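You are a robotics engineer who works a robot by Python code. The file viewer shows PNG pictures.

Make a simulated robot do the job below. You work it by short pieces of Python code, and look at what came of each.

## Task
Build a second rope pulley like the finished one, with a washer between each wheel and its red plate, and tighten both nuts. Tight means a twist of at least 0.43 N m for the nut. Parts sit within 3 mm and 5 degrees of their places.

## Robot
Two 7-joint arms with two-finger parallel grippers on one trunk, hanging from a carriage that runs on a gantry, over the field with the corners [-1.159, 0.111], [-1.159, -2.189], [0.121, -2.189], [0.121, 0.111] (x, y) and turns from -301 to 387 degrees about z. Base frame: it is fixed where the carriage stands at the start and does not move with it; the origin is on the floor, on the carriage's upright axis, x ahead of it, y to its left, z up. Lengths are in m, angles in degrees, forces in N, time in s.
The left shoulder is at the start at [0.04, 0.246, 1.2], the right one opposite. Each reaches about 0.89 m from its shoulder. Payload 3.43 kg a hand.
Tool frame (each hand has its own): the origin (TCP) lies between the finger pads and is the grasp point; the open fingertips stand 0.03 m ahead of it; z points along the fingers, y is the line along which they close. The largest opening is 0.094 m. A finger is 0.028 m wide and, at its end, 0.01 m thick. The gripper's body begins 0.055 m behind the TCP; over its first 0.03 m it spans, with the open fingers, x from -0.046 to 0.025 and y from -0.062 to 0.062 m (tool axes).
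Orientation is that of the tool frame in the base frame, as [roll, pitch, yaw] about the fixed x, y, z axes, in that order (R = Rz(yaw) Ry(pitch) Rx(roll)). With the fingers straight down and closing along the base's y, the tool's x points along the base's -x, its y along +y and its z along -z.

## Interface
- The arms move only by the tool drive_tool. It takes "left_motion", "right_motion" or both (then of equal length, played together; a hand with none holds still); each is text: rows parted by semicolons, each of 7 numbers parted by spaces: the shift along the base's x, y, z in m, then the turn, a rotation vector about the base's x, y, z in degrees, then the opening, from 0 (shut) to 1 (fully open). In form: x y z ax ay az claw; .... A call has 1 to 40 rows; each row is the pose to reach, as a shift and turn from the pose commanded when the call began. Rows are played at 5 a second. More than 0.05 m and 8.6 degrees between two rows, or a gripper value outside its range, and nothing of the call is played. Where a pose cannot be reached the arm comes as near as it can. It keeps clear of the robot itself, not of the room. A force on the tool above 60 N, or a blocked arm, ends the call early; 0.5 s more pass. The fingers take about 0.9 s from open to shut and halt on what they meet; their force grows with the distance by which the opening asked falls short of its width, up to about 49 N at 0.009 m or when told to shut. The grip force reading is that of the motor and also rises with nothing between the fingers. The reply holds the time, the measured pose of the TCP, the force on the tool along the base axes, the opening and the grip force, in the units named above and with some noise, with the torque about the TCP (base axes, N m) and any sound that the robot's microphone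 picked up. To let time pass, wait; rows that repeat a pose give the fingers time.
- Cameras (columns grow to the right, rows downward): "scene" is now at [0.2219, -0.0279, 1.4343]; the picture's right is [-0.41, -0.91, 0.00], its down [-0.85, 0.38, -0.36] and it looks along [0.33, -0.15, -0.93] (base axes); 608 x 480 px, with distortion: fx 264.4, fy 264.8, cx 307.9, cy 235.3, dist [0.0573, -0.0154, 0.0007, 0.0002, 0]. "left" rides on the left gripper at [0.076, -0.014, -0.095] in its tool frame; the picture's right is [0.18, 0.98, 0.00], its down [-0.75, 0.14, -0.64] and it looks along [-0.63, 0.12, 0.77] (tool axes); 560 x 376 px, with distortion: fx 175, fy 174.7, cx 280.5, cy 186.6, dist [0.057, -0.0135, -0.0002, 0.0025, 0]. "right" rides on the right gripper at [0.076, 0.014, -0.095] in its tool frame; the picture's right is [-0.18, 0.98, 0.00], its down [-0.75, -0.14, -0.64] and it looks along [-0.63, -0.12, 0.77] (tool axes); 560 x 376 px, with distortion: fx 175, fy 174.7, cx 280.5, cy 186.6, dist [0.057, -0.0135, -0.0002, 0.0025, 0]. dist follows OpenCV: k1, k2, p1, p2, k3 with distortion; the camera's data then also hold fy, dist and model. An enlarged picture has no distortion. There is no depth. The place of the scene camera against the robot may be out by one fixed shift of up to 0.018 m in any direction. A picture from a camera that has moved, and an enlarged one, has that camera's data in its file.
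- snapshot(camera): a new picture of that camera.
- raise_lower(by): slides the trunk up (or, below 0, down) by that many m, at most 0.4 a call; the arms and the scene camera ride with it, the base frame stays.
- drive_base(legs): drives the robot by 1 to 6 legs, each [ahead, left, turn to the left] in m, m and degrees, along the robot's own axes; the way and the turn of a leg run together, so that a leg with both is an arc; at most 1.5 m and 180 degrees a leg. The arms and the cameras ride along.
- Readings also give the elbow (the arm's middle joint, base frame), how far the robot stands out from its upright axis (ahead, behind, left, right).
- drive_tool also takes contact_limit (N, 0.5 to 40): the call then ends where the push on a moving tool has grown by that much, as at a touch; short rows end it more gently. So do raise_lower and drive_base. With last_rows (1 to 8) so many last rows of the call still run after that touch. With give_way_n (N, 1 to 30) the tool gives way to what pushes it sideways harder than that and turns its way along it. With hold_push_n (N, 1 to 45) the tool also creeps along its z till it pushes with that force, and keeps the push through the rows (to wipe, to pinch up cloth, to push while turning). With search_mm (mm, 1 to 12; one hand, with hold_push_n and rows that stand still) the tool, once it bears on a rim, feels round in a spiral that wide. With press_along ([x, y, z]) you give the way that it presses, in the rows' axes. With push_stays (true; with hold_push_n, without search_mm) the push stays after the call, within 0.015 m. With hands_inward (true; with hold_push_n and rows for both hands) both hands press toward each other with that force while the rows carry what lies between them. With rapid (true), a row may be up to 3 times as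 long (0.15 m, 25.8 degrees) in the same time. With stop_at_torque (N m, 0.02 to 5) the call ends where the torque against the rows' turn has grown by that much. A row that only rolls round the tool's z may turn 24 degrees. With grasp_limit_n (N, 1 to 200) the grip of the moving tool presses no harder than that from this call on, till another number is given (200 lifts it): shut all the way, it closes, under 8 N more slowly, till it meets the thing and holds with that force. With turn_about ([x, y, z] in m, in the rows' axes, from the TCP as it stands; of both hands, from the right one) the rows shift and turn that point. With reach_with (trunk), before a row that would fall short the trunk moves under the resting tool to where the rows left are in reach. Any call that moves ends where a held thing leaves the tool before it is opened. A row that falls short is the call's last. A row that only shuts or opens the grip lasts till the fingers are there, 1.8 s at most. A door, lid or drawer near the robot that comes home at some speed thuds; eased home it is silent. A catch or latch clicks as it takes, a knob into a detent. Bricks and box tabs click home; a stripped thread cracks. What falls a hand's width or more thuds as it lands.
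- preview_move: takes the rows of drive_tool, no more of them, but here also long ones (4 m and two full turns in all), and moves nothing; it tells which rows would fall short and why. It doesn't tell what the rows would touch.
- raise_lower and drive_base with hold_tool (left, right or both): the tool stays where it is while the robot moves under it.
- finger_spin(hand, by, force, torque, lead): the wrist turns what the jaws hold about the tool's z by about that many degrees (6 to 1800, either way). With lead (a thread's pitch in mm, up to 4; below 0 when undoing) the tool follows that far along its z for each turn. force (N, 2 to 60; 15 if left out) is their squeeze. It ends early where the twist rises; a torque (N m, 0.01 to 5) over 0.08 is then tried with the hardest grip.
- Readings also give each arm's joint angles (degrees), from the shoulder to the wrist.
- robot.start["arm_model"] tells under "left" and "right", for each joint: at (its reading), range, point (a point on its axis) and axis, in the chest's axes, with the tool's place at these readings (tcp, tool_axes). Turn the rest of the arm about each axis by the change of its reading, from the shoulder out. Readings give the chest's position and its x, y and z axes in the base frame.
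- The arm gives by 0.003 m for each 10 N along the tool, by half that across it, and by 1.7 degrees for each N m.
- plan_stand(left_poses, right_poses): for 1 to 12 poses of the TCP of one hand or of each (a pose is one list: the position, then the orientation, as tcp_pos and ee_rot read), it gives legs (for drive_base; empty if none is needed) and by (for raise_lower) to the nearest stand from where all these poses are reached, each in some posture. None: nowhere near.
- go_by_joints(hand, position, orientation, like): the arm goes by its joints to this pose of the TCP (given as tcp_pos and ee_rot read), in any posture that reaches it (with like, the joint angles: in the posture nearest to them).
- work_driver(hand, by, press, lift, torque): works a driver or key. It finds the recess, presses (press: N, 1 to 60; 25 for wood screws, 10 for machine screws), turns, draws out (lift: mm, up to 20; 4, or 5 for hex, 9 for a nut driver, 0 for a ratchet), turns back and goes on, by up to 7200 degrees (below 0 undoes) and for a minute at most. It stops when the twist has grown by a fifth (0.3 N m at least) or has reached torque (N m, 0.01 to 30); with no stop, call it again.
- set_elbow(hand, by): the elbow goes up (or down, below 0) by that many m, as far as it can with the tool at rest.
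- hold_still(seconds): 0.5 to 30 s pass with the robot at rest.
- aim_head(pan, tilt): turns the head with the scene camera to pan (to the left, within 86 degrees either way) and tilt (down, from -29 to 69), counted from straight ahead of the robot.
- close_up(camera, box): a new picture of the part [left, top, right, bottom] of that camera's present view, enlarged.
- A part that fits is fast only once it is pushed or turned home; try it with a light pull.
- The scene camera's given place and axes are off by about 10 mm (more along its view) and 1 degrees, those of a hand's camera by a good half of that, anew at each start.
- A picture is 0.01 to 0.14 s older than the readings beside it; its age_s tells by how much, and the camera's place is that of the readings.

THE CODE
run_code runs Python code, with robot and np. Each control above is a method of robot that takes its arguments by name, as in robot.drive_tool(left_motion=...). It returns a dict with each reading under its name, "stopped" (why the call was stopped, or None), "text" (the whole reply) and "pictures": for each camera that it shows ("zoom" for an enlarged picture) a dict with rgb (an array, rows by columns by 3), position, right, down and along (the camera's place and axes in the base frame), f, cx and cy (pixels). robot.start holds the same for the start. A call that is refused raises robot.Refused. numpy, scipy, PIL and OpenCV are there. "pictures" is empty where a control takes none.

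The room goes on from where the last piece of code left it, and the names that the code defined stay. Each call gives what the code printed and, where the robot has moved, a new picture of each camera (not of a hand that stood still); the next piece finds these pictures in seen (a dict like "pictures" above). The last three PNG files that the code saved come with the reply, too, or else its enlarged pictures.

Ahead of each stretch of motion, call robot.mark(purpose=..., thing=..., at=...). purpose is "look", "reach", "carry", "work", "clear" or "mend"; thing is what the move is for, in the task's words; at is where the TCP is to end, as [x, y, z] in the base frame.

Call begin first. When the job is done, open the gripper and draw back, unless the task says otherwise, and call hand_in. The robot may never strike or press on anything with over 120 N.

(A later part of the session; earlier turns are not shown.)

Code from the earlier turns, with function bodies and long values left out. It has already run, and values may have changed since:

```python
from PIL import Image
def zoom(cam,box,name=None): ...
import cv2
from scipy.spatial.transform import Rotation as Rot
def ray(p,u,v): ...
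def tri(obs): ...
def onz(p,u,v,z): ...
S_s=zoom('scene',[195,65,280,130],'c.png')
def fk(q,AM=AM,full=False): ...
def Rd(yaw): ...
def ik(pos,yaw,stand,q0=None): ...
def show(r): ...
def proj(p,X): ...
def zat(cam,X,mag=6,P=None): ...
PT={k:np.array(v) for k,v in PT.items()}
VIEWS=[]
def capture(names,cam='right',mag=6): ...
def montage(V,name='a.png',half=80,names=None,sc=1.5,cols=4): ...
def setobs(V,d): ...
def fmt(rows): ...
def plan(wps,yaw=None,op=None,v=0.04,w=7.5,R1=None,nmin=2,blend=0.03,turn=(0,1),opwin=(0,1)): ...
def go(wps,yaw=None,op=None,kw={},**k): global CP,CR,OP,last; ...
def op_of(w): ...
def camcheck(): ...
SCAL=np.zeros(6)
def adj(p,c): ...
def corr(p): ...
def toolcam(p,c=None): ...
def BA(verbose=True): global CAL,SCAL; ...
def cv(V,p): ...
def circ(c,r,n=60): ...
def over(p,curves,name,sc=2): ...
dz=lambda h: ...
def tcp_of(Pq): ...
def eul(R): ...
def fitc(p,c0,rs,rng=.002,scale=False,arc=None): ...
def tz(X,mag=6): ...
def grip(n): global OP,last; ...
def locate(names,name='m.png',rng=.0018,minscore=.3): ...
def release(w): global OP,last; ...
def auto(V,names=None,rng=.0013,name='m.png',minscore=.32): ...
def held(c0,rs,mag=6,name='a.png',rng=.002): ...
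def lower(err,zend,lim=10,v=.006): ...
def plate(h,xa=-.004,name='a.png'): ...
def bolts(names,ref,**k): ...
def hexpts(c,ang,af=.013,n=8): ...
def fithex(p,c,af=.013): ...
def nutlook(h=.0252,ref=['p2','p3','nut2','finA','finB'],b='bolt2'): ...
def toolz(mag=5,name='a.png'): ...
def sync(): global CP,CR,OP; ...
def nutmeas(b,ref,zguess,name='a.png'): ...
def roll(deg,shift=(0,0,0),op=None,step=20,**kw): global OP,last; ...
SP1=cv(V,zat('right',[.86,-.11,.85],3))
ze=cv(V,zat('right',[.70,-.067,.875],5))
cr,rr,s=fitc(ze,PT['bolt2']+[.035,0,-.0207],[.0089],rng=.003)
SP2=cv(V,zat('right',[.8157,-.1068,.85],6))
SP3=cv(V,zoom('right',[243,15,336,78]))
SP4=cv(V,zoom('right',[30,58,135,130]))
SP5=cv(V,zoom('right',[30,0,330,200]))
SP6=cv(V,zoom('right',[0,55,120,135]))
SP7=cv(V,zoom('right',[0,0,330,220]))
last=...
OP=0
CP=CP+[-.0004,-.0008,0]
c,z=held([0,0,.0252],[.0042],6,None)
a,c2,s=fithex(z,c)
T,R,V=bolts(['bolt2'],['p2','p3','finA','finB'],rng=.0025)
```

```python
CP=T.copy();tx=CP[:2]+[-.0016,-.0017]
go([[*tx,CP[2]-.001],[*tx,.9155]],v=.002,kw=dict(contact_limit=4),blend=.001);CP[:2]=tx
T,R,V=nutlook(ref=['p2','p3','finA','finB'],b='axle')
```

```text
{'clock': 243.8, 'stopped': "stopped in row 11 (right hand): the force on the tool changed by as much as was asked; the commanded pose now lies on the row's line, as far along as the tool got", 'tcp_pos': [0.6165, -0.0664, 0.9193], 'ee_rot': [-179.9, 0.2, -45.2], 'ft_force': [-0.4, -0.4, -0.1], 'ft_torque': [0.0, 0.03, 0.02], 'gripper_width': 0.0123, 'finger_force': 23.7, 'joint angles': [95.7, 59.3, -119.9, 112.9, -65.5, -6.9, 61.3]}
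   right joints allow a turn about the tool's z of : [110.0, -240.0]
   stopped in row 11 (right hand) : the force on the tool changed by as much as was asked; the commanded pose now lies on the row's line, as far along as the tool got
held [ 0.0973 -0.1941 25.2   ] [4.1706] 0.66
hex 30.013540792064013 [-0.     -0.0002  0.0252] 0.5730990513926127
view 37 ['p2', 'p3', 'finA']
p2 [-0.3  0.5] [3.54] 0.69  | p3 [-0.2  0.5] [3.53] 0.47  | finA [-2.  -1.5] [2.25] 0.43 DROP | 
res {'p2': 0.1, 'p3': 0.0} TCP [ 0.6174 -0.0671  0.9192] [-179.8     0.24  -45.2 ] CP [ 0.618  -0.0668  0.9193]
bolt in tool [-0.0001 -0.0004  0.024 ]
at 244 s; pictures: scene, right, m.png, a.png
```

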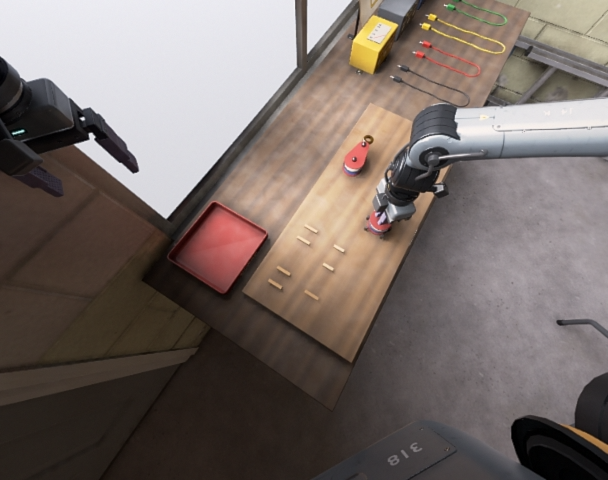

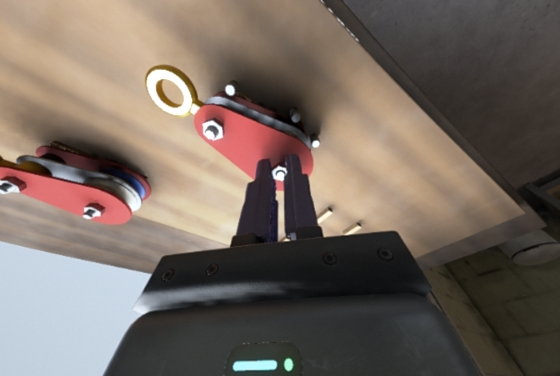

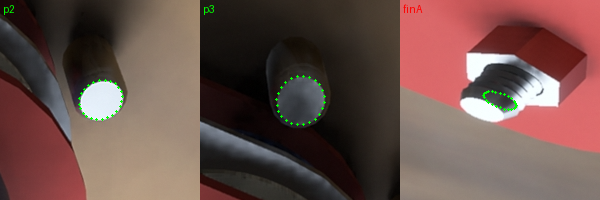

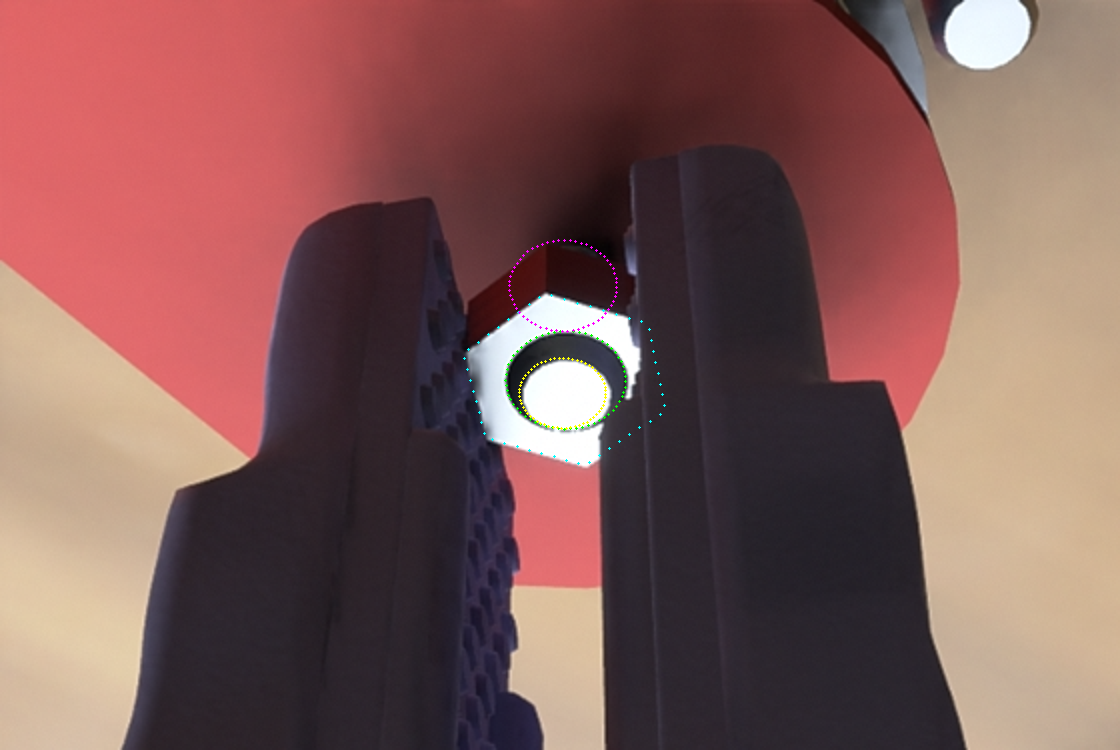

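```python
robot.mark(purpose='work',thing='nut',at=[.6176,-.0666,.913])
def nuttool(h,name='a.png'):
    z=tz([0,0,.023],6)
    best=max((fithex(z,[dx,dy,.025]) for dx in(-.001,0,.001) for dy in(-.0008,0,.0008)),key=lambda t:t[2]);a,c2,s2=best
    cb,rr,s=fitc(z,[c2[0],c2[1],.025-h],.003,rng=.0012)
    o=z['position'];d=cb-o;t=((c2-o)[:2]@d[:2])/(d[:2]@d[:2]);cb=o+t*d
    print('nut(tool,z=25)',(c2*1000).round(2),'hex',round(a,1),round(s2,2),'protrusion',round(1000*(c2[2]-cb[2]),2),round(s,2))
    over(z,[circ(cb,.003),hexpts(c2,a)],name,1.5);return c2,a,c2[2]-cb[2]
def stroke(deg,extra=0,step=20):
    return roll(-deg,shift=(0,0,-.00125*deg/360-extra),step=step,stop_at_torque=0.15)
r=stroke(100,extra=.0006,step=12.5)
release(.022);c2,a,h=nuttool(.002,'b.png')
roll(240);c2,a,h=nuttool(h)
```

```text
{'clock': 245.7, 'stopped': None, 'tcp_pos': [0.6179, -0.0673, 0.9182], 'ee_rot': [-179.9, 0.0, -145.1], 'ft_force': [0.9, -1.3, -0.3], 'ft_torque': [0.0, 0.02, -0.02], 'gripper_width': 0.0123, 'finger_force': 23.8, 'joint angles': [88.2, 60.5, -110.0, 111.9, -70.4, -8.8, 159.8]}
   right joints allow a turn about the tool's z of : [10.0, -340.0]
{'clock': 246.5, 'stopped': None, 'tcp_pos': [0.618, -0.0673, 0.9182], 'ee_rot': [-179.9, 0.0, -145.1], 'ft_force': [0.0, -0.4, 0.1], 'ft_torque': [0.01, 0.0, 0.05], 'gripper_width': 0.0221, 'finger_force': 0.0, 'joint angles': [88.1, 60.6, -110.0, 111.9, -70.4, -8.8, 159.8]}
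   left_mean force : [0.01, 0.2, -0.11]
   right_mean force : [-0.01, -0.17, -0.24]
   right joints allow a turn about the tool's z of : [10.0, -340.0]
nut(tool,z=25) [ 0.19 -0.07 25.  ] hex 30.0 0.49 protrusion 2.01 0.33
{'clock': 249.4, 'stopped': None, 'tcp_pos': [0.618, -0.0663, 0.9181], 'ee_rot': [-179.8, 0.1, 94.9], 'ft_force': [-0.5, -0.9, -0.9], 'ft_torque': [0.01, 0.01, 0.01], 'gripper_width': 0.0221, 'finger_force': 0.1, 'joint angles': [99.2, 57.7, -124.8, 112.8, -63.2, -5.4, -77.9]}
   right joints allow a turn about the tool's z of : [250.0, -100.0]
nut(tool,z=25) [-1.52  0.08 25.  ] hex 30.1 0.36 protrusion 2.0 0.32
at 249 s; pictures: scene, right, b.png, a.png
```

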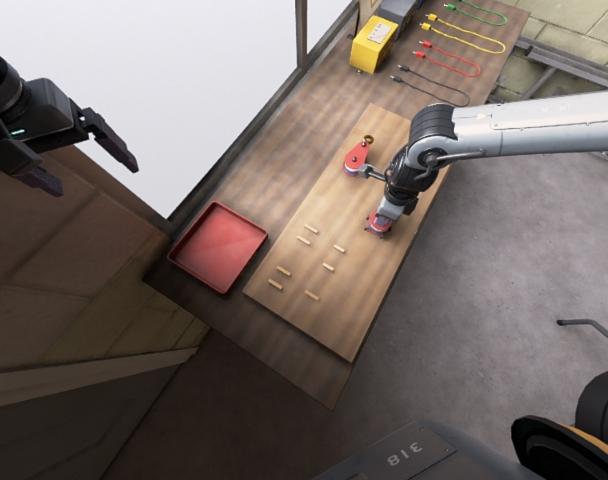

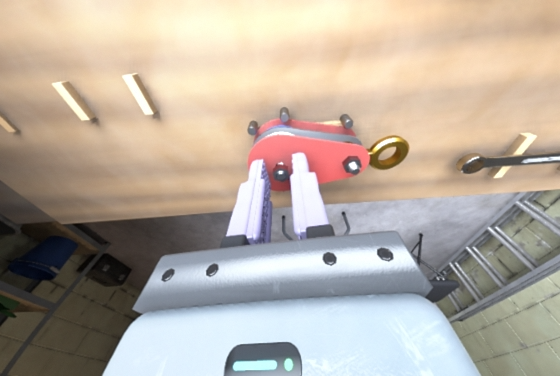

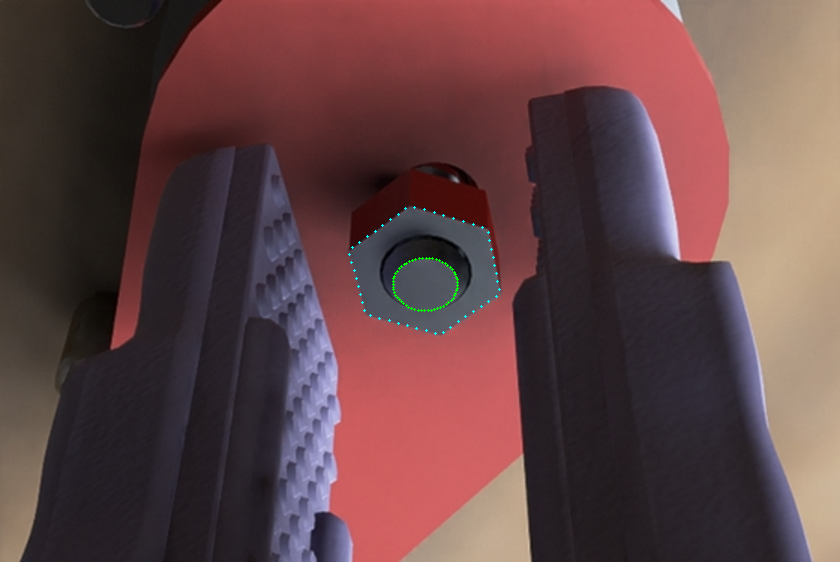

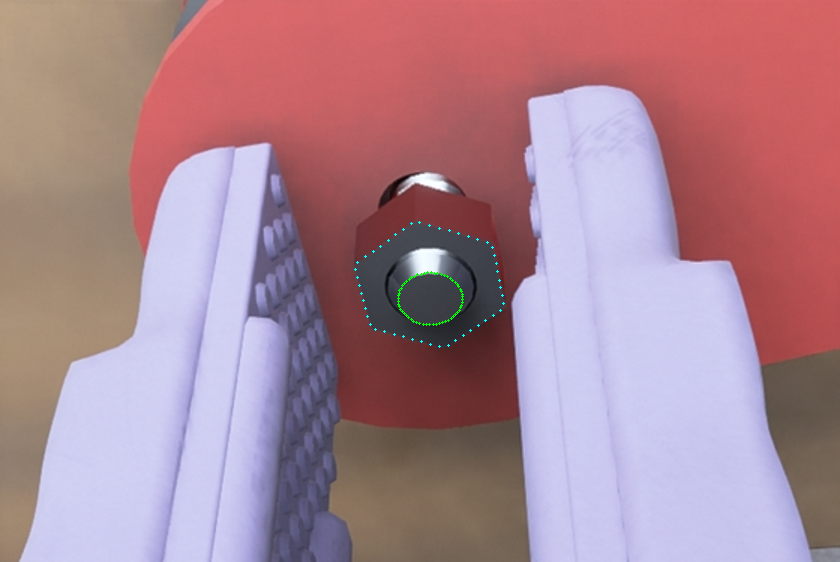

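```python
def regrip(c2,a,gain=.6,n=25):
    global last,OP
    s=Rd(last['right_ee_rot'][2])@np.array([c2[0]*gain,(c2[1]+.00015)*gain,0]);t=-(a-30)
    last=robot.drive_tool(right_motion=fmt([[*s,0,0,t,op_of(.018)],[*s,0,0,t,0]]),grasp_limit_n=n);OP=0;show(last)
total=100
for k in range(2):
    regrip(c2,a)
    assert last['right_gripper_width']<.0132
    r=stroke(240);total+=240
    bad=r['stopped'] or np.linalg.norm(r['right_ft_force'])>10
    if bad: break
    release(.022);h0=h;c2,a,h=nuttool(h+.0008,'b.png')
    if h-h0<.0003: print('no advance');break
    roll(240);c2,a,h=nuttool(h)
print(total)
```

```text
{'clock': 250.3, 'stopped': None, 'tcp_pos': [0.6181, -0.0663, 0.9182], 'ee_rot': [-179.8, 0.1, 95.0], 'ft_force': [0.0, 0.5, 0.4], 'ft_torque': [-0.03, 0.01, -0.04], 'gripper_width': 0.0122, 'finger_force': 25.2, 'joint angles': [99.2, 57.8, -124.8, 112.8, -63.2, -5.4, -78.0]}
   right joints allow a turn about the tool's z of : [250.0, -100.0]
{'clock': 253.2, 'stopped': None, 'tcp_pos': [0.6161, -0.0665, 0.9169], 'ee_rot': [-179.9, 0.0, -145.4], 'ft_force': [-0.1, 0.3, 0.3], 'ft_torque': [0.07, 0.02, 0.0], 'gripper_width': 0.0122, 'finger_force': 25.1, 'joint angles': [84.4, 61.3, -105.1, 111.8, -72.3, -9.9, 159.4]}
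   right joints allow a turn about the tool's z of : [10.0, -340.0]
{'clock': 253.9, 'stopped': None, 'tcp_pos': [0.6161, -0.0666, 0.9169], 'ee_rot': [-179.9, 0.0, -145.4], 'ft_force': [-0.1, -0.4, -0.3], 'ft_torque': [0.03, -0.03, 0.01], 'gripper_width': 0.0225, 'finger_force': 0.1, 'joint angles': [84.4, 61.3, -105.1, 111.8, -72.3, -9.9, 159.4]}
   left_mean force : [-0.16, -0.17, 0.27]
   right_mean force : [-0.42, 0.3, -0.03]
   right joints allow a turn about the tool's z of : [10.0, -340.0]
nut(tool,z=25) [-1.25 -0.1  25.  ] hex 30.2 0.49 protrusion 2.81 0.34
{'clock': 256.9, 'stopped': None, 'tcp_pos': [0.6162, -0.0665, 0.9166], 'ee_rot': [-179.7, 0.0, 94.8], 'ft_force': [-0.4, 0.5, 0.2], 'ft_torque': [0.02, 0.0, 0.0], 'gripper_width': 0.0225, 'finger_force': 0.0, 'joint angles': [98.3, 58.6, -123.0, 113.0, -64.3, -5.7, -78.1]}
   right joints allow a turn about the tool's z of : [250.0, -100.0]
nut(tool,z=25) [-0.78  0.2  25.  ] hex 30.1 0.36 protrusion 2.85 0.31
{'clock': 257.9, 'stopped': None, 'tcp_pos': [0.6182, -0.0683, 0.9169], 'ee_rot': [-179.8, -0.1, 94.9], 'ft_force': [-0.4, -0.4, 0.5], 'ft_torque': [-0.01, 0.03, -0.02], 'gripper_width': 0.0123, 'finger_force': 25.3, 'joint angles': [98.3, 58.7, -123.0, 113.1, -64.3, -5.7, -78.4]}
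   right joints allow a turn about the tool's z of : [250.0, -100.0]
{'clock': 260.8, 'stopped': None, 'tcp_pos': [0.6188, -0.069, 0.9162], 'ee_rot': [-179.8, 0.0, -145.6], 'ft_force': [-0.1, 1.2, 0.1], 'ft_torque': [-0.01, 0.03, -0.04], 'gripper_width': 0.0123, 'finger_force': 25.2, 'joint angles': [82.6, 61.4, -103.2, 111.5, -73.1, -10.4, 159.2]}
   right joints allow a turn about the tool's z of : [10.0, -340.0]
{'clock': 261.5, 'stopped': None, 'tcp_pos': [0.6188, -0.069, 0.9161], 'ee_rot': [-179.7, 0.0, -145.4], 'ft_force': [0.6, -0.3, -0.4], 'ft_torque': [0.0, -0.01, -0.05], 'gripper_width': 0.0223, 'finger_force': 0.0, 'joint angles': [82.6, 61.4, -103.2, 111.4, -73.2, -10.4, 159.0]}
   left_mean force : [0.22, -0.03, 0.0]
   right_mean force : [0.36, 0.55, -0.03]
   right joints allow a turn about the tool's z of : [10.0, -340.0]
nut(tool,z=25) [ 0.11  0.04 25.  ] hex 30.1 0.47 protrusion 3.69 0.35
{'clock': 264.4, 'stopped': None, 'tcp_pos': [0.6186, -0.0688, 0.9167], 'ee_rot': [-180.0, 0.1, 94.8], 'ft_force': [-0.2, -0.5, -0.2], 'ft_torque': [-0.03, 0.03, 0.0], 'gripper_width': 0.0223, 'finger_force': 0.0, 'joint angles': [97.5, 58.5, -122.5, 112.8, -64.4, -6.1, -78.4]}
   right joints allow a turn about the tool's z of : [250.0, -100.0]
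nut(tool,z=25) [-1.11 -0.87 25.  ] hex 30.1 0.35 protrusion 3.69 0.32
580
at 264 s; pictures: scene, b.png, a.png
```

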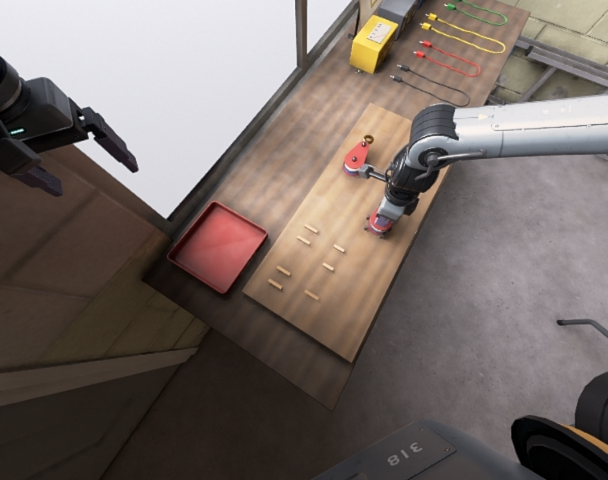

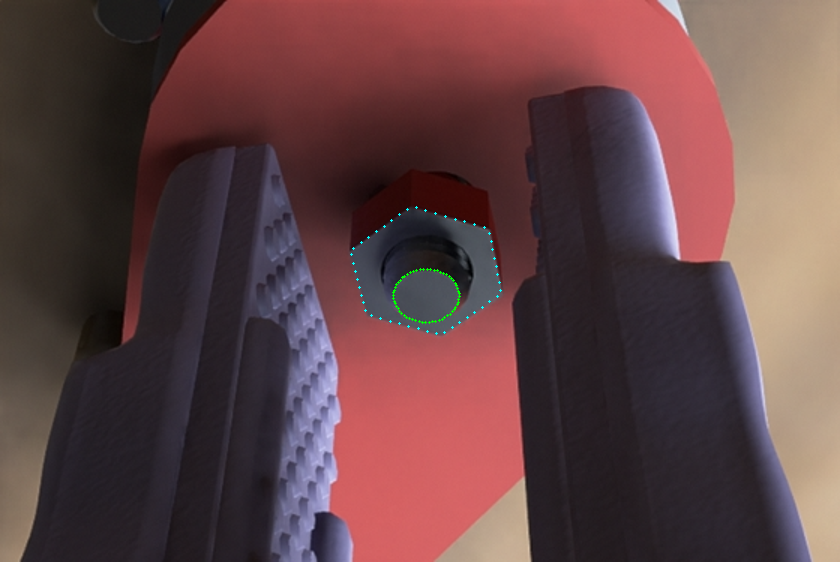

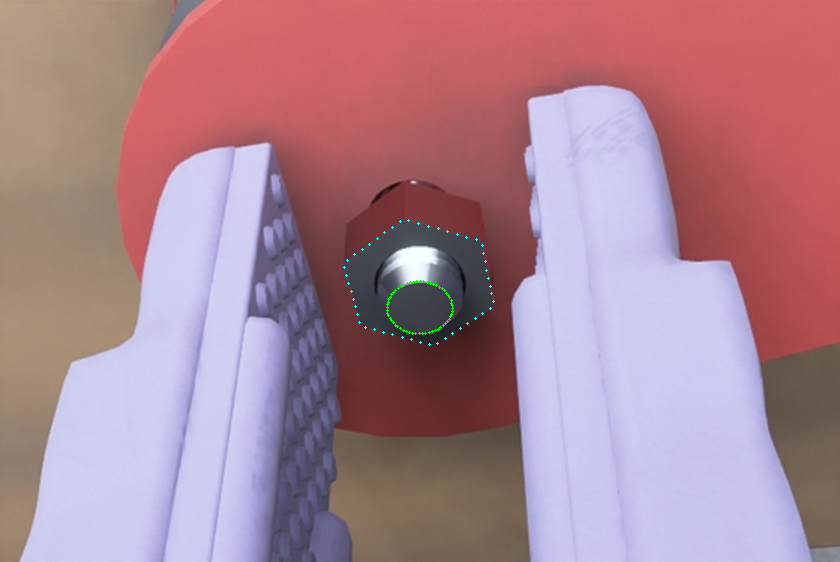

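```python
for k in range(4):
    regrip(c2+[.0008 if k==0 else .0004,0,0],a,gain=.4,n=25 if k<3 else 200)
    assert last['right_gripper_width']<.0132
    r=stroke(240,extra=-.0005 if k==0 else 0,step=20 if k<3 else 10);total+=240
    bad=r['stopped'] or np.linalg.norm(r['right_ft_force'])>10
    if bad or k==3: break
    release(.022);h0=h;c2,a,h=nuttool(h+.0008,'b.png')
    if h-h0<.0003: print('no advance');break
    roll(240);c2,a,h=nuttool(h)
print(total);z=toolz()
```

```text
{'clock': 265.4, 'stopped': None, 'tcp_pos': [0.6168, -0.0671, 0.9172], 'ee_rot': [-180.0, 0.1, 94.8], 'ft_force': [-0.2, -0.3, 0.1], 'ft_torque': [0.03, -0.02, -0.02], 'gripper_width': 0.0123, 'finger_force': 25.7, 'joint angles': [97.5, 58.6, -122.4, 112.9, -64.5, -6.2, -78.3]}
   right joints allow a turn about the tool's z of : [250.0, -100.0]
{'clock': 268.2, 'stopped': None, 'tcp_pos': [0.6172, -0.0683, 0.9166], 'ee_rot': [-179.9, -0.2, -145.5], 'ft_force': [-1.0, 1.1, -0.1], 'ft_torque': [0.02, 0.0, 0.01], 'gripper_width': 0.0122, 'finger_force': 25.7, 'joint angles': [83.5, 61.5, -104.0, 111.7, -72.8, -10.1, 159.2]}
   right joints allow a turn about the tool's z of : [10.0, -340.0]
{'clock': 269.2, 'stopped': None, 'tcp_pos': [0.6173, -0.0685, 0.9166], 'ee_rot': [-180.0, -0.3, -145.3], 'ft_force': [0.2, -0.9, -0.1], 'ft_torque': [-0.01, -0.01, 0.01], 'gripper_width': 0.0221, 'finger_force': 0.1, 'joint angles': [83.4, 61.5, -104.0, 111.7, -72.8, -10.1, 159.1]}
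   left_mean force : [-0.07, -0.11, -0.15]
   right_mean force : [-0.41, 0.1, -0.1]
   right joints allow a turn about the tool's z of : [10.0, -340.0]
nut(tool,z=25) [-0.64  0.01 25.  ] hex 30.5 0.47 protrusion 4.54 0.37
{'clock': 272.1, 'stopped': None, 'tcp_pos': [0.6164, -0.068, 0.9171], 'ee_rot': [-179.8, 0.0, 94.9], 'ft_force': [0.3, -0.5, 0.1], 'ft_torque': [0.01, 0.0, 0.01], 'gripper_width': 0.0221, 'finger_force': 0.1, 'joint angles': [98.2, 58.7, -123.0, 113.3, -64.3, -5.9, -78.1]}
   right joints allow a turn about the tool's z of : [250.0, -100.0]
nut(tool,z=25) [ 0.29  0.9  25.  ] hex 30.3 0.35 protrusion 4.52 0.3
{'clock': 273.0, 'stopped': None, 'tcp_pos': [0.6177, -0.0683, 0.9167], 'ee_rot': [-180.0, -0.1, 94.6], 'ft_force': [-0.3, -0.6, 0.6], 'ft_torque': [0.0, 0.0, 0.02], 'gripper_width': 0.0126, 'finger_force': 22.6, 'joint angles': [98.1, 58.6, -122.9, 113.1, -64.3, -5.9, -77.9]}
   right joints allow a turn about the tool's z of : [250.0, -100.0]
{'clock': 275.9, 'stopped': None, 'tcp_pos': [0.6169, -0.0668, 0.9161], 'ee_rot': [-179.9, -0.1, -146.0], 'ft_force': [-1.0, 1.4, 2.1], 'ft_torque': [0.02, 0.0, -0.02], 'gripper_width': 0.0125, 'finger_force': 23.1, 'joint angles': [83.7, 61.5, -104.4, 111.7, -72.5, -9.9, 159.7]}
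   right joints allow a turn about the tool's z of : [10.0, -340.0]
{'clock': 276.8, 'stopped': None, 'tcp_pos': [0.618, -0.0691, 0.9146], 'ee_rot': [180.0, -0.2, -145.6], 'ft_force': [0.3, -0.5, -0.2], 'ft_torque': [0.01, -0.02, 0.04], 'gripper_width': 0.0224, 'finger_force': 0.0, 'joint angles': [83.6, 61.6, -104.4, 111.6, -72.3, -10.0, 159.1]}
   left_mean force : [0.06, 0.09, 0.14]
   right_mean force : [-0.94, 0.36, 1.39]
   right joints allow a turn about the tool's z of : [10.0, -340.0]
nut(tool,z=25) [-1.04  1.1  25.  ] hex 30.0 0.47 protrusion 5.33 0.4
{'clock': 279.7, 'stopped': None, 'tcp_pos': [0.6168, -0.0686, 0.9169], 'ee_rot': [-179.9, -0.2, 94.4], 'ft_force': [0.0, 0.2, -0.5], 'ft_torque': [0.01, -0.01, -0.01], 'gripper_width': 0.0224, 'finger_force': 0.0, 'joint angles': [97.4, 58.6, -122.8, 112.6, -63.8, -6.2, -78.2]}
   right joints allow a turn about the tool's z of : [250.0, -100.0]
nut(tool,z=25) [ 0.72 -0.1  25.  ] hex 30.2 0.35 protrusion 5.25 0.32
{'clock': 280.6, 'stopped': None, 'tcp_pos': [0.6167, -0.0684, 0.917], 'ee_rot': [-179.9, -0.3, 94.2], 'ft_force': [-0.6, 0.6, 0.1], 'ft_torque': [0.02, 0.03, -0.04], 'gripper_width': 0.0124, 'finger_force': 24.0, 'joint angles': [97.3, 58.6, -122.7, 112.6, -63.8, -6.2, -77.9]}
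   right joints allow a turn about the tool's z of : [250.0, -100.0]
{'clock': 283.5, 'stopped': None, 'tcp_pos': [0.6174, -0.0659, 0.9152], 'ee_rot': [-179.8, 0.0, -145.8], 'ft_force': [0.7, 0.1, 3.3], 'ft_torque': [0.0, -0.02, -0.04], 'gripper_width': 0.0123, 'finger_force': 23.5, 'joint angles': [82.6, 61.3, -103.3, 111.2, -72.9, -10.3, 159.3]}
   right joints allow a turn about the tool's z of : [10.0, -340.0]
{'clock': 284.2, 'stopped': None, 'tcp_pos': [0.6171, -0.0673, 0.9147], 'ee_rot': [-179.9, -0.2, -146.0], 'ft_force': [0.8, 0.3, 0.5], 'ft_torque': [-0.01, 0.0, 0.02], 'gripper_width': 0.0222, 'finger_force': 0.1, 'joint angles': [82.4, 61.3, -103.3, 111.1, -72.8, -10.4, 159.4]}
   left_mean force : [-0.02, -0.26, -0.12]
   right_mean force : [0.18, 0.01, 0.77]
   right joints allow a turn about the tool's z of : [10.0, -340.0]
nut(tool,z=25) [-0.97  0.03 25.  ] hex 30.1 0.45 protrusion 6.16 0.42
{'clock': 287.2, 'stopped': None, 'tcp_pos': [0.6177, -0.068, 0.9153], 'ee_rot': [-180.0, -0.1, 94.2], 'ft_force': [0.2, -0.5, -1.3], 'ft_torque': [0.0, 0.02, 0.02], 'gripper_width': 0.0222, 'finger_force': 0.1, 'joint angles': [97.2, 58.2, -122.8, 112.4, -63.8, -6.3, -77.8]}
   right joints allow a turn about the tool's z of : [250.0, -100.0]
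nut(tool,z=25) [-0.56  0.15 25.  ] hex 29.7 0.34 protrusion 6.12 0.34
{'clock': 287.9, 'stopped': None, 'tcp_pos': [0.6179, -0.0679, 0.9153], 'ee_rot': [180.0, 0.1, 94.6], 'ft_force': [0.4, -0.6, 0.6], 'ft_torque': [0.05, 0.01, -0.01], 'gripper_width': 0.0123, 'finger_force': 49.2, 'joint angles': [97.2, 58.2, -122.8, 112.4, -63.8, -6.3, -78.3]}
   right joints allow a turn about the tool's z of : [250.0, -100.0]
{'clock': 291.0, 'stopped': 'stopped in row 14 (right hand): the torque grew by the amount asked; the commanded pose is now the measured one', 'tcp_pos': [0.6181, -0.0681, 0.9151], 'ee_rot': [179.8, 0.0, -25.2], 'ft_force': [-1.3, -3.2, 0.0], 'ft_torque': [-0.08, 0.07, -0.34], 'gripper_width': 0.0123, 'finger_force': 48.6, 'joint angles': [88.2, 60.3, -111.4, 111.3, -69.0, -8.8, 39.3]}
   right joints allow a turn about the tool's z of : [130.0, -210.0]
   stopped in row 14 (right hand) : the torque grew by the amount asked; the commanded pose is now the measured one
1540
at 291 s; pictures: scene, right, b.png, a.png
```

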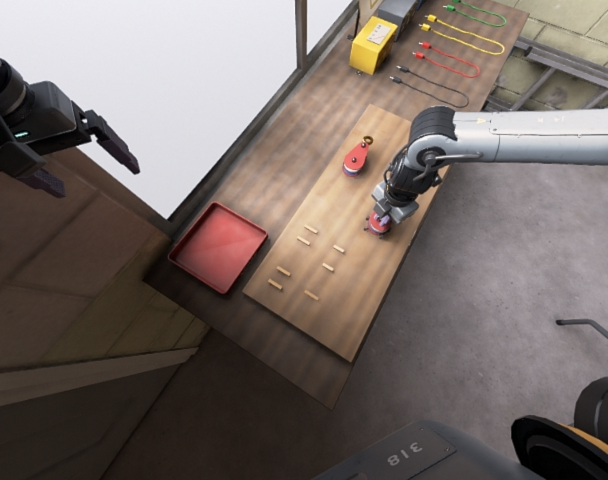

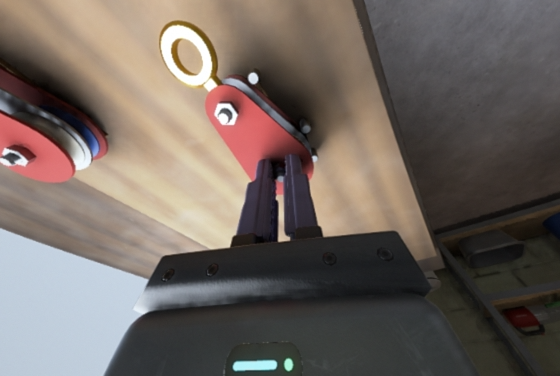

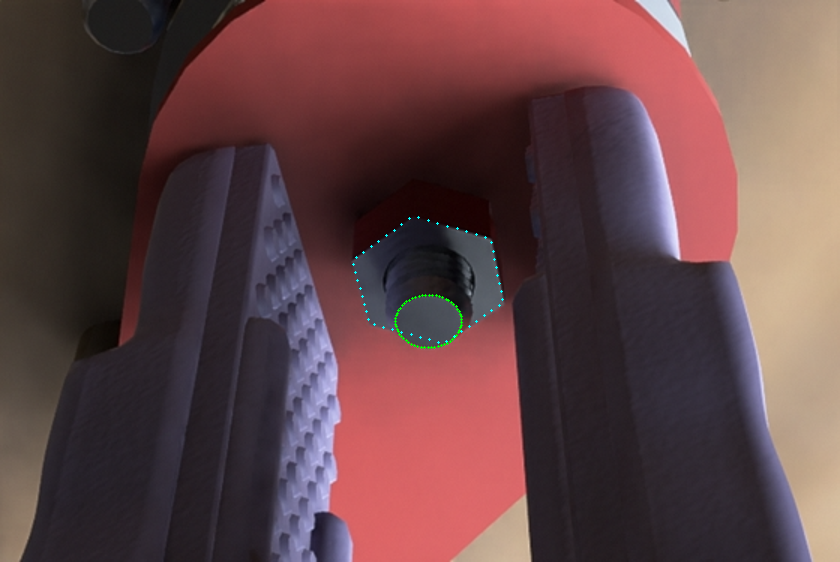

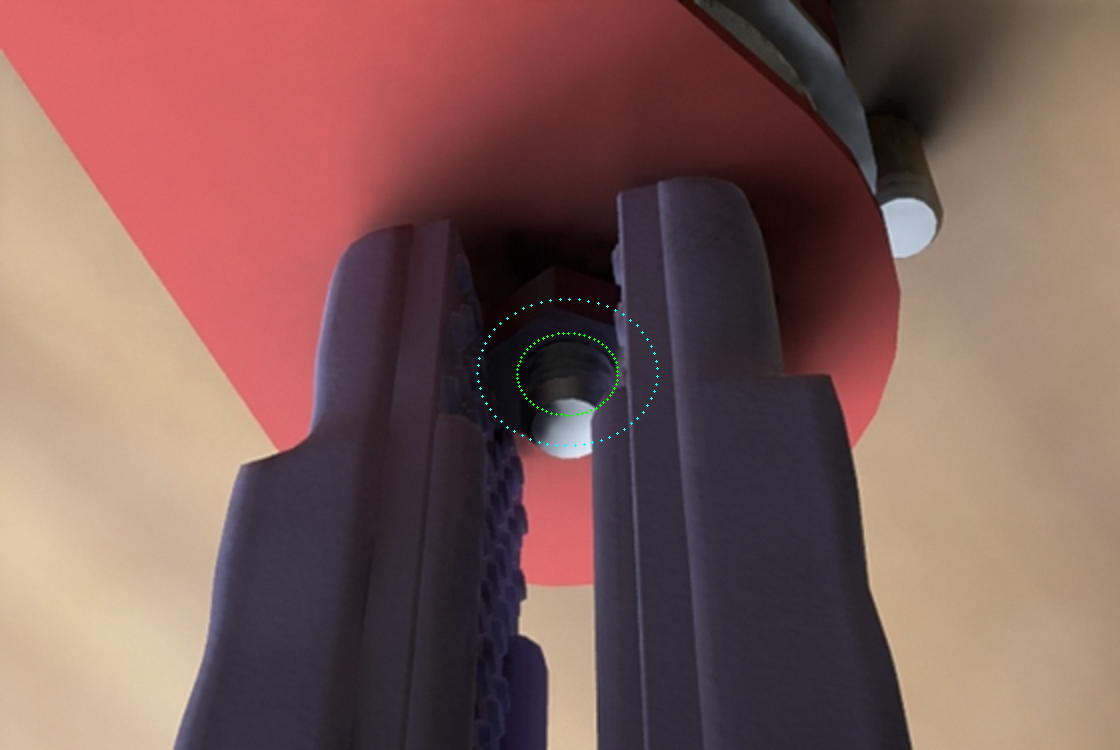

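```python
TQ=[]
for k in range(12):
    last=robot.drive_tool(right_motion=fmt([[0,0,0,0,0,-2.5,0],[0,0,0,0,0,-5,0]]))
    TQ.append((last['right_ee_rot'][2],last['right_ft_torque'][2],last['right_gripper_width']));print(TQ[-1],last['right_ft_force'],last['stopped'],[ (k,last[k]) for k in last if 'sound' in k or 'heard' in k])
    if last['right_gripper_width']>.0128 or last['right_ft_torque'][2]>.56: break
z=toolz()
```

```text
(-29.5, 0.15, 0.0123) [-1.5, -1.0, 0.6] None []
(-33.9, 0.4, 0.0123) [0.0, -0.9, 0.0] None []
(-38.7, 0.46, 0.0126) [-1.0, -2.7, 1.3] None []
(-44.2, 0.38, 0.0127) [-0.1, -1.2, -0.4] None []
(-49.3, 0.31, 0.0135) [-0.5, 0.9, 1.4] None []
at 295 s; pictures: scene, right, a.png
```

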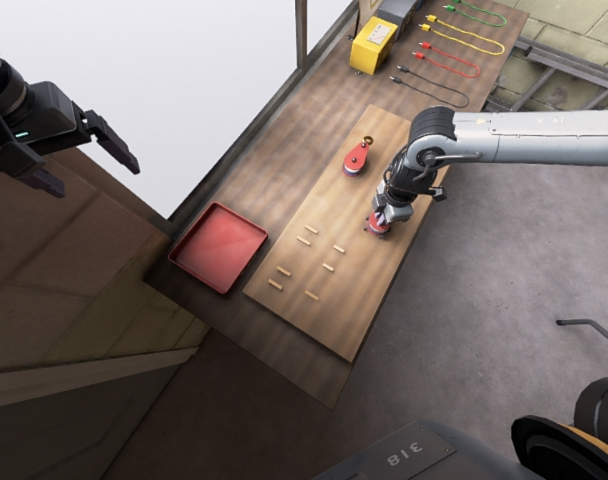

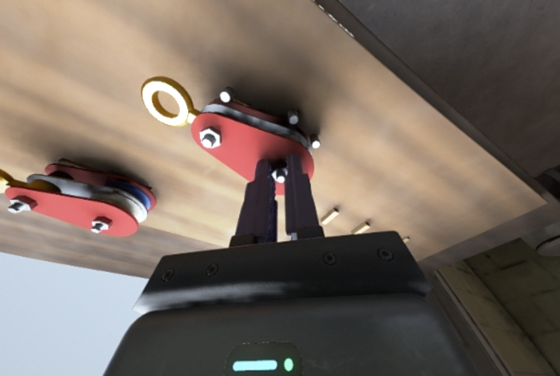

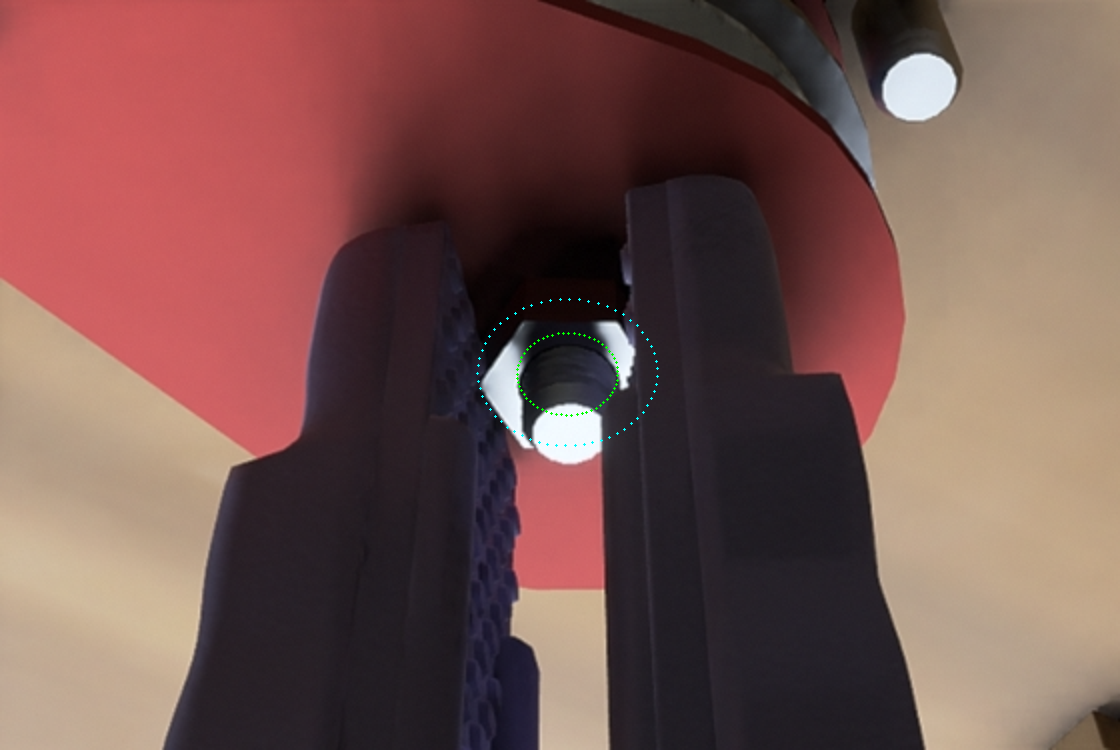

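```python
robot.mark(purpose='clear',thing='nut',at=[.618,-.067,.955])
release(.026);sync()
T,R,cn2,A2=nutmeas('bolt2',['p2','p3'],.888,'b.png')
T,R,cnA,AA=nutmeas('axle',['p2','p3'],.8885)
V=VIEWS[-1]
ze=cv(V,zat('right',[.71,-.068,.875],4));cr,rr,s=fitc(ze,[cn2[0]+.035,cn2[1]-.001,.8745],[.0089],rng=.003)
print('eye dir',np.degrees(np.arctan2(*(cr-cn2)[1::-1])),s,'bolts',np.degrees(np.arctan2(*(cn2-cnA)[1::-1])))
Ss=adj(S_s,SCAL)
for n,a_,b_,c_ in [('tipR',(236,380),(170,591),(249,73)),('tipL',(472,572),(262,629),(217,91)),('rootR',(358,282),(195,565),(263,98)),('rootL',(586,484),(279,600),(237,109))]:
    print(n,tri([(SP4,a_[0]/2,a_[1]/2),(SP1,b_[0]/2,b_[1]/2)]),onz(SP4,a_[0]/2,a_[1]/2,.8495))
def rect(p,x0,x1,y0,y1,z,res=.0002):
    xs=np.arange(x0,x1,res);ys=np.arange(y1,y0,-res);X,Y=np.meshgrid(xs,ys)
    uv=proj(p,np.c_[X.ravel(),Y.ravel(),np.full(X.size,z)]).astype(np.float32)
    return cv2.remap(p['rgb'],uv[:,0].reshape(X.shape),uv[:,1].reshape(X.shape),cv2.INTER_CUBIC)
im=np.vstack([rect(SP5,.79,1.0,-.14,-.075,.849),rect(SP7,.79,1.0,-.14,-.075,.849),rect(SP1,.79,1.0,-.14,-.075,.849)]);Image.fromarray(im).save('b.png')
im=np.hstack([rect(SP4,.945,.99,-.13,-.085,.8495,.0001),rect(SP6,.945,.99,-.13,-.085,.8495,.0001),rect(SP3,.80,.835,-.13,-.085,.8505,.0001)]);Image.fromarray(im).save('c.png')
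```

```text
{'clock': 295.3, 'stopped': None, 'tcp_pos': [0.6171, -0.0664, 0.9147], 'ee_rot': [179.8, 0.0, -49.6], 'ft_force': [0.2, 0.1, -0.3], 'ft_torque': [0.01, 0.0, 0.01], 'gripper_width': 0.0262, 'finger_force': 0.1, 'joint angles': [87.4, 60.4, -110.3, 111.3, -69.3, -9.0, 63.7]}
   left_mean force : [0.13, 0.31, -0.14]
   right_mean force : [0.02, -0.07, 0.0]
   right joints allow a turn about the tool's z of : [110.0, -240.0]
view 38 ['p2', 'p3']
p2 [ 0.2 -0.3] [3.5] 0.7  | p3 [-0.2 -0. ] [3.59] 0.45  | 
res {'p2': 1.5, 'p3': 1.2} TCP [ 0.6176 -0.0673  0.9138] [179.82   0.04 -49.52] CP [ 0.6171 -0.0664  0.9147]
bolt [ 0.6768 -0.0679  0.8952] 0.65 nut top [ 0.6769 -0.0679  0.8879] hex 21.7 0.72 nut in tool [ 0.0389 -0.0448  0.0257] hand yaw -49.52
view 39 ['p2', 'p3']
p2 [ 0.2 -0.3] [3.5] 0.69  | p3 [-0.3  0. ] [3.6] 0.44  | 
res {'p2': 1.5, 'p3': 1.2} TCP [ 0.6176 -0.0673  0.9138] [179.82   0.04 -49.52] CP [ 0.6171 -0.0664  0.9147]
bolt [ 0.6169 -0.0666  0.8952] 0.63 nut top [ 0.6169 -0.0666  0.8887] hex 59.0 0.66 nut in tool [-0.0011 -0.      0.0251] hand yaw -49.52
eye dir -2.3865671715779393 0.6410634607448275 bolts -1.2835542636216544
tipR (array([ 0.9766, -0.1108,  0.8497]), [np.float64(0.1), np.float64(0.1)]) [ 0.9768 -0.1107  0.8495]
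tipL (array([ 0.9726, -0.0973,  0.8495]), [np.float64(0.2), np.float64(0.2)]) [ 0.9727 -0.0975  0.8495]
rootR (array([ 0.9629, -0.1139,  0.8502]), [np.float64(0.2), np.float64(0.2)]) [ 0.9637 -0.1141  0.8495]
rootL (array([ 0.9605, -0.1011,  0.8491]), [np.float64(0.1), np.float64(0.1)]) [ 0.96   -0.101   0.8495]
at 295 s; pictures: scene, right, a.png, b.png, c.png
```

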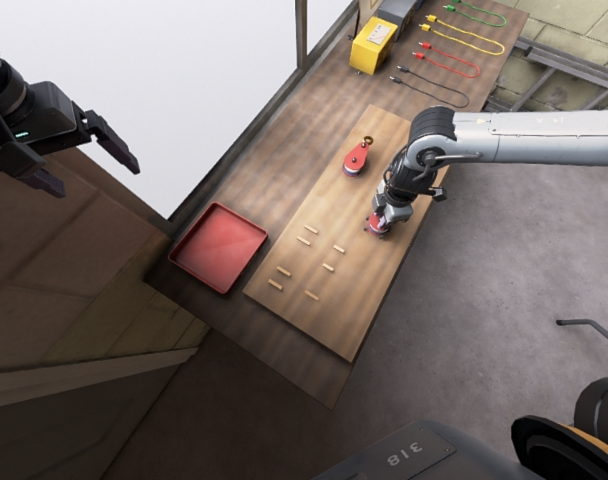

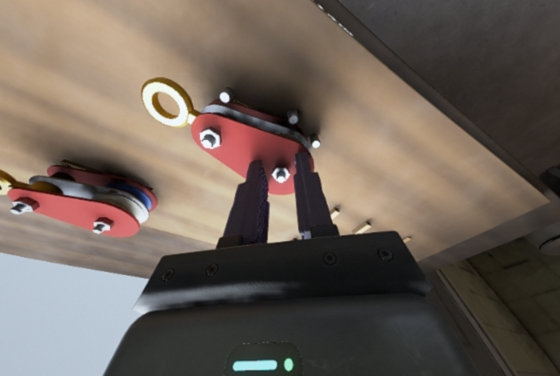

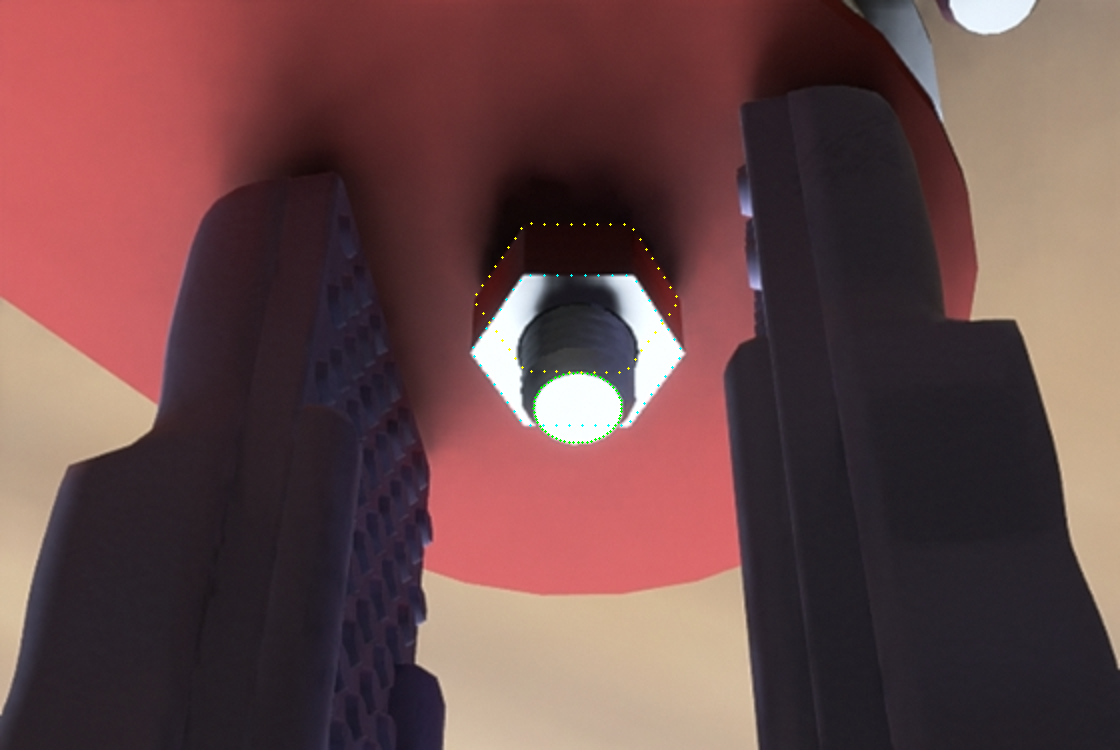

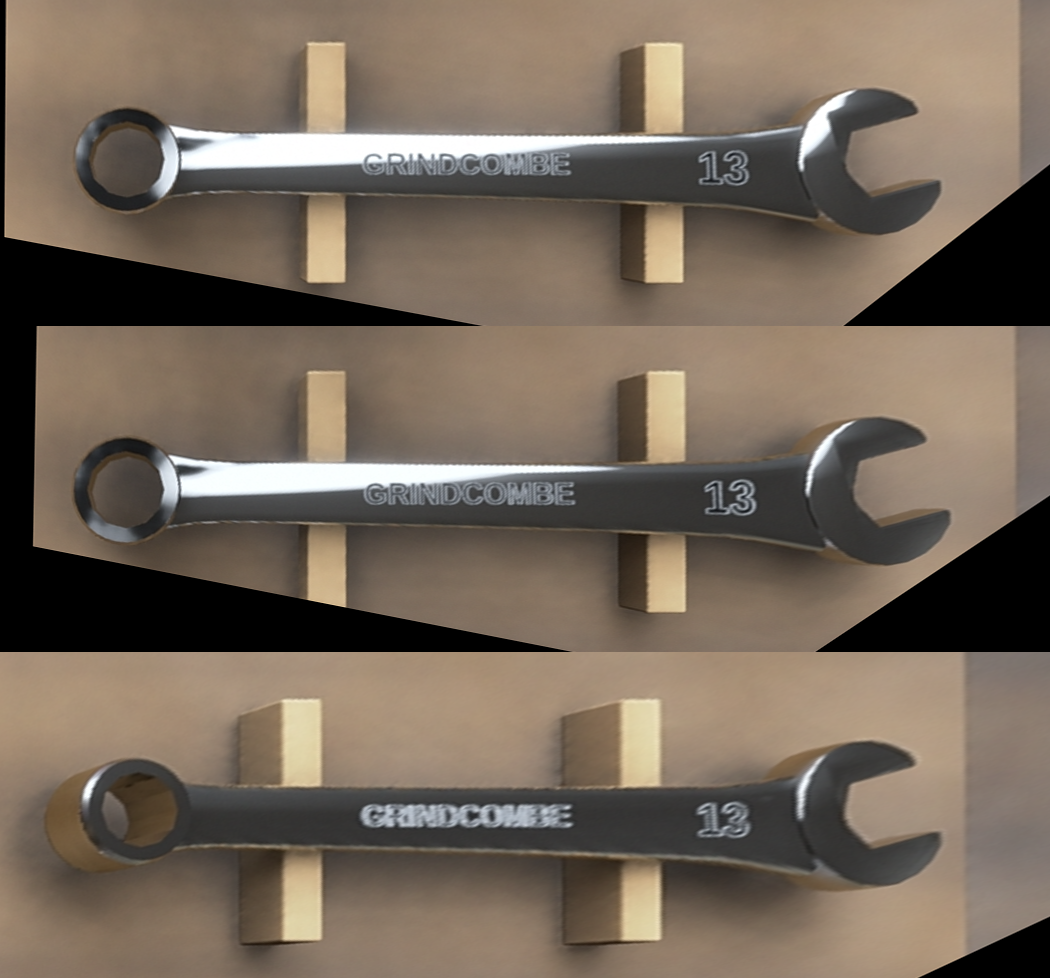

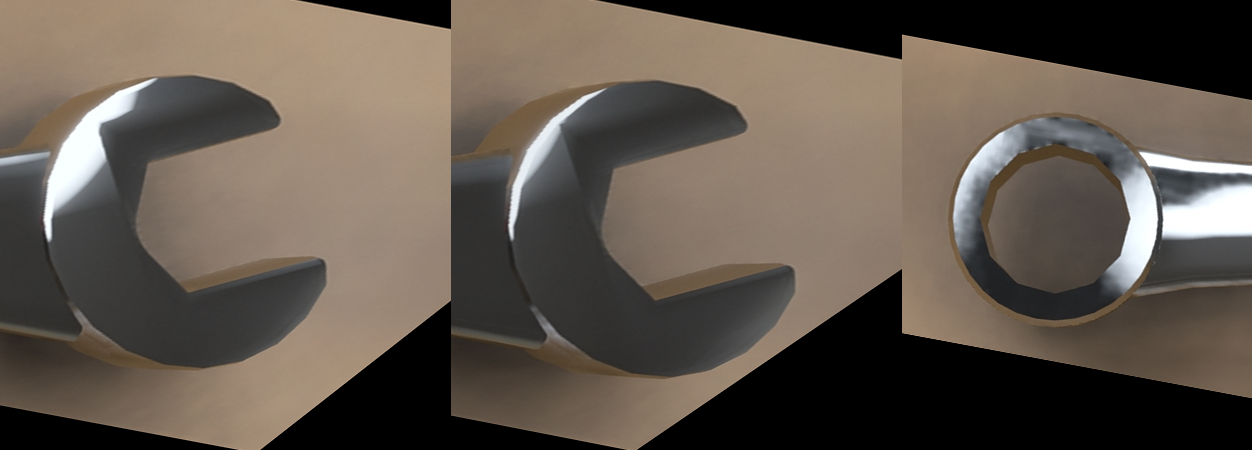

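```python
PT['axle']=np.array([*cnA[:2],.8952]);PT['bolt2']=np.array([*cn2[:2],.8952])
CP=T.copy()
robot.mark(purpose='reach',thing='spanner',at=[.893,-.1068,.8715])
print(robot.preview_move(right_motion=fmt(plan([[CP[0],CP[1],.955],[.893,-.1068,.945],[.893,-.1068,.8705]],yaw=0)[0]))['text'])
go([[CP[0],CP[1],.957],[.893,-.1068,.945],[.893,-.1068,.895]],yaw=0,op=op_of(.028),turn=(.15,.85),blend=.022)
P=robot.snapshot(camera='right')['pictures']['right']
SP8=corr(zoom('right',[110,50,440,272]))
im=rect(SP8,.80,1.0,-.14,-.075,.849);Image.fromarray(im).save('b.png');print(tcp_of(corr(P))[0])
```

```text
every row is in reach
{'clock': 298.3, 'stopped': None, 'tcp_pos': [0.8927, -0.1078, 0.8917], 'ee_rot': [-179.9, 0.2, 0.1], 'ft_force': [-0.1, -0.2, -0.1], 'ft_torque': [0.01, 0.01, -0.01], 'gripper_width': 0.0262, 'finger_force': 0.0, 'joint angles': [84.5, 49.7, -118.3, 46.0, -63.1, 19.4, -33.6]}
   right joints allow a turn about the tool's z of : [230.0, -150.0]
[ 0.8937 -0.1069  0.8929]
at 298 s; pictures: scene, right, b.png
```

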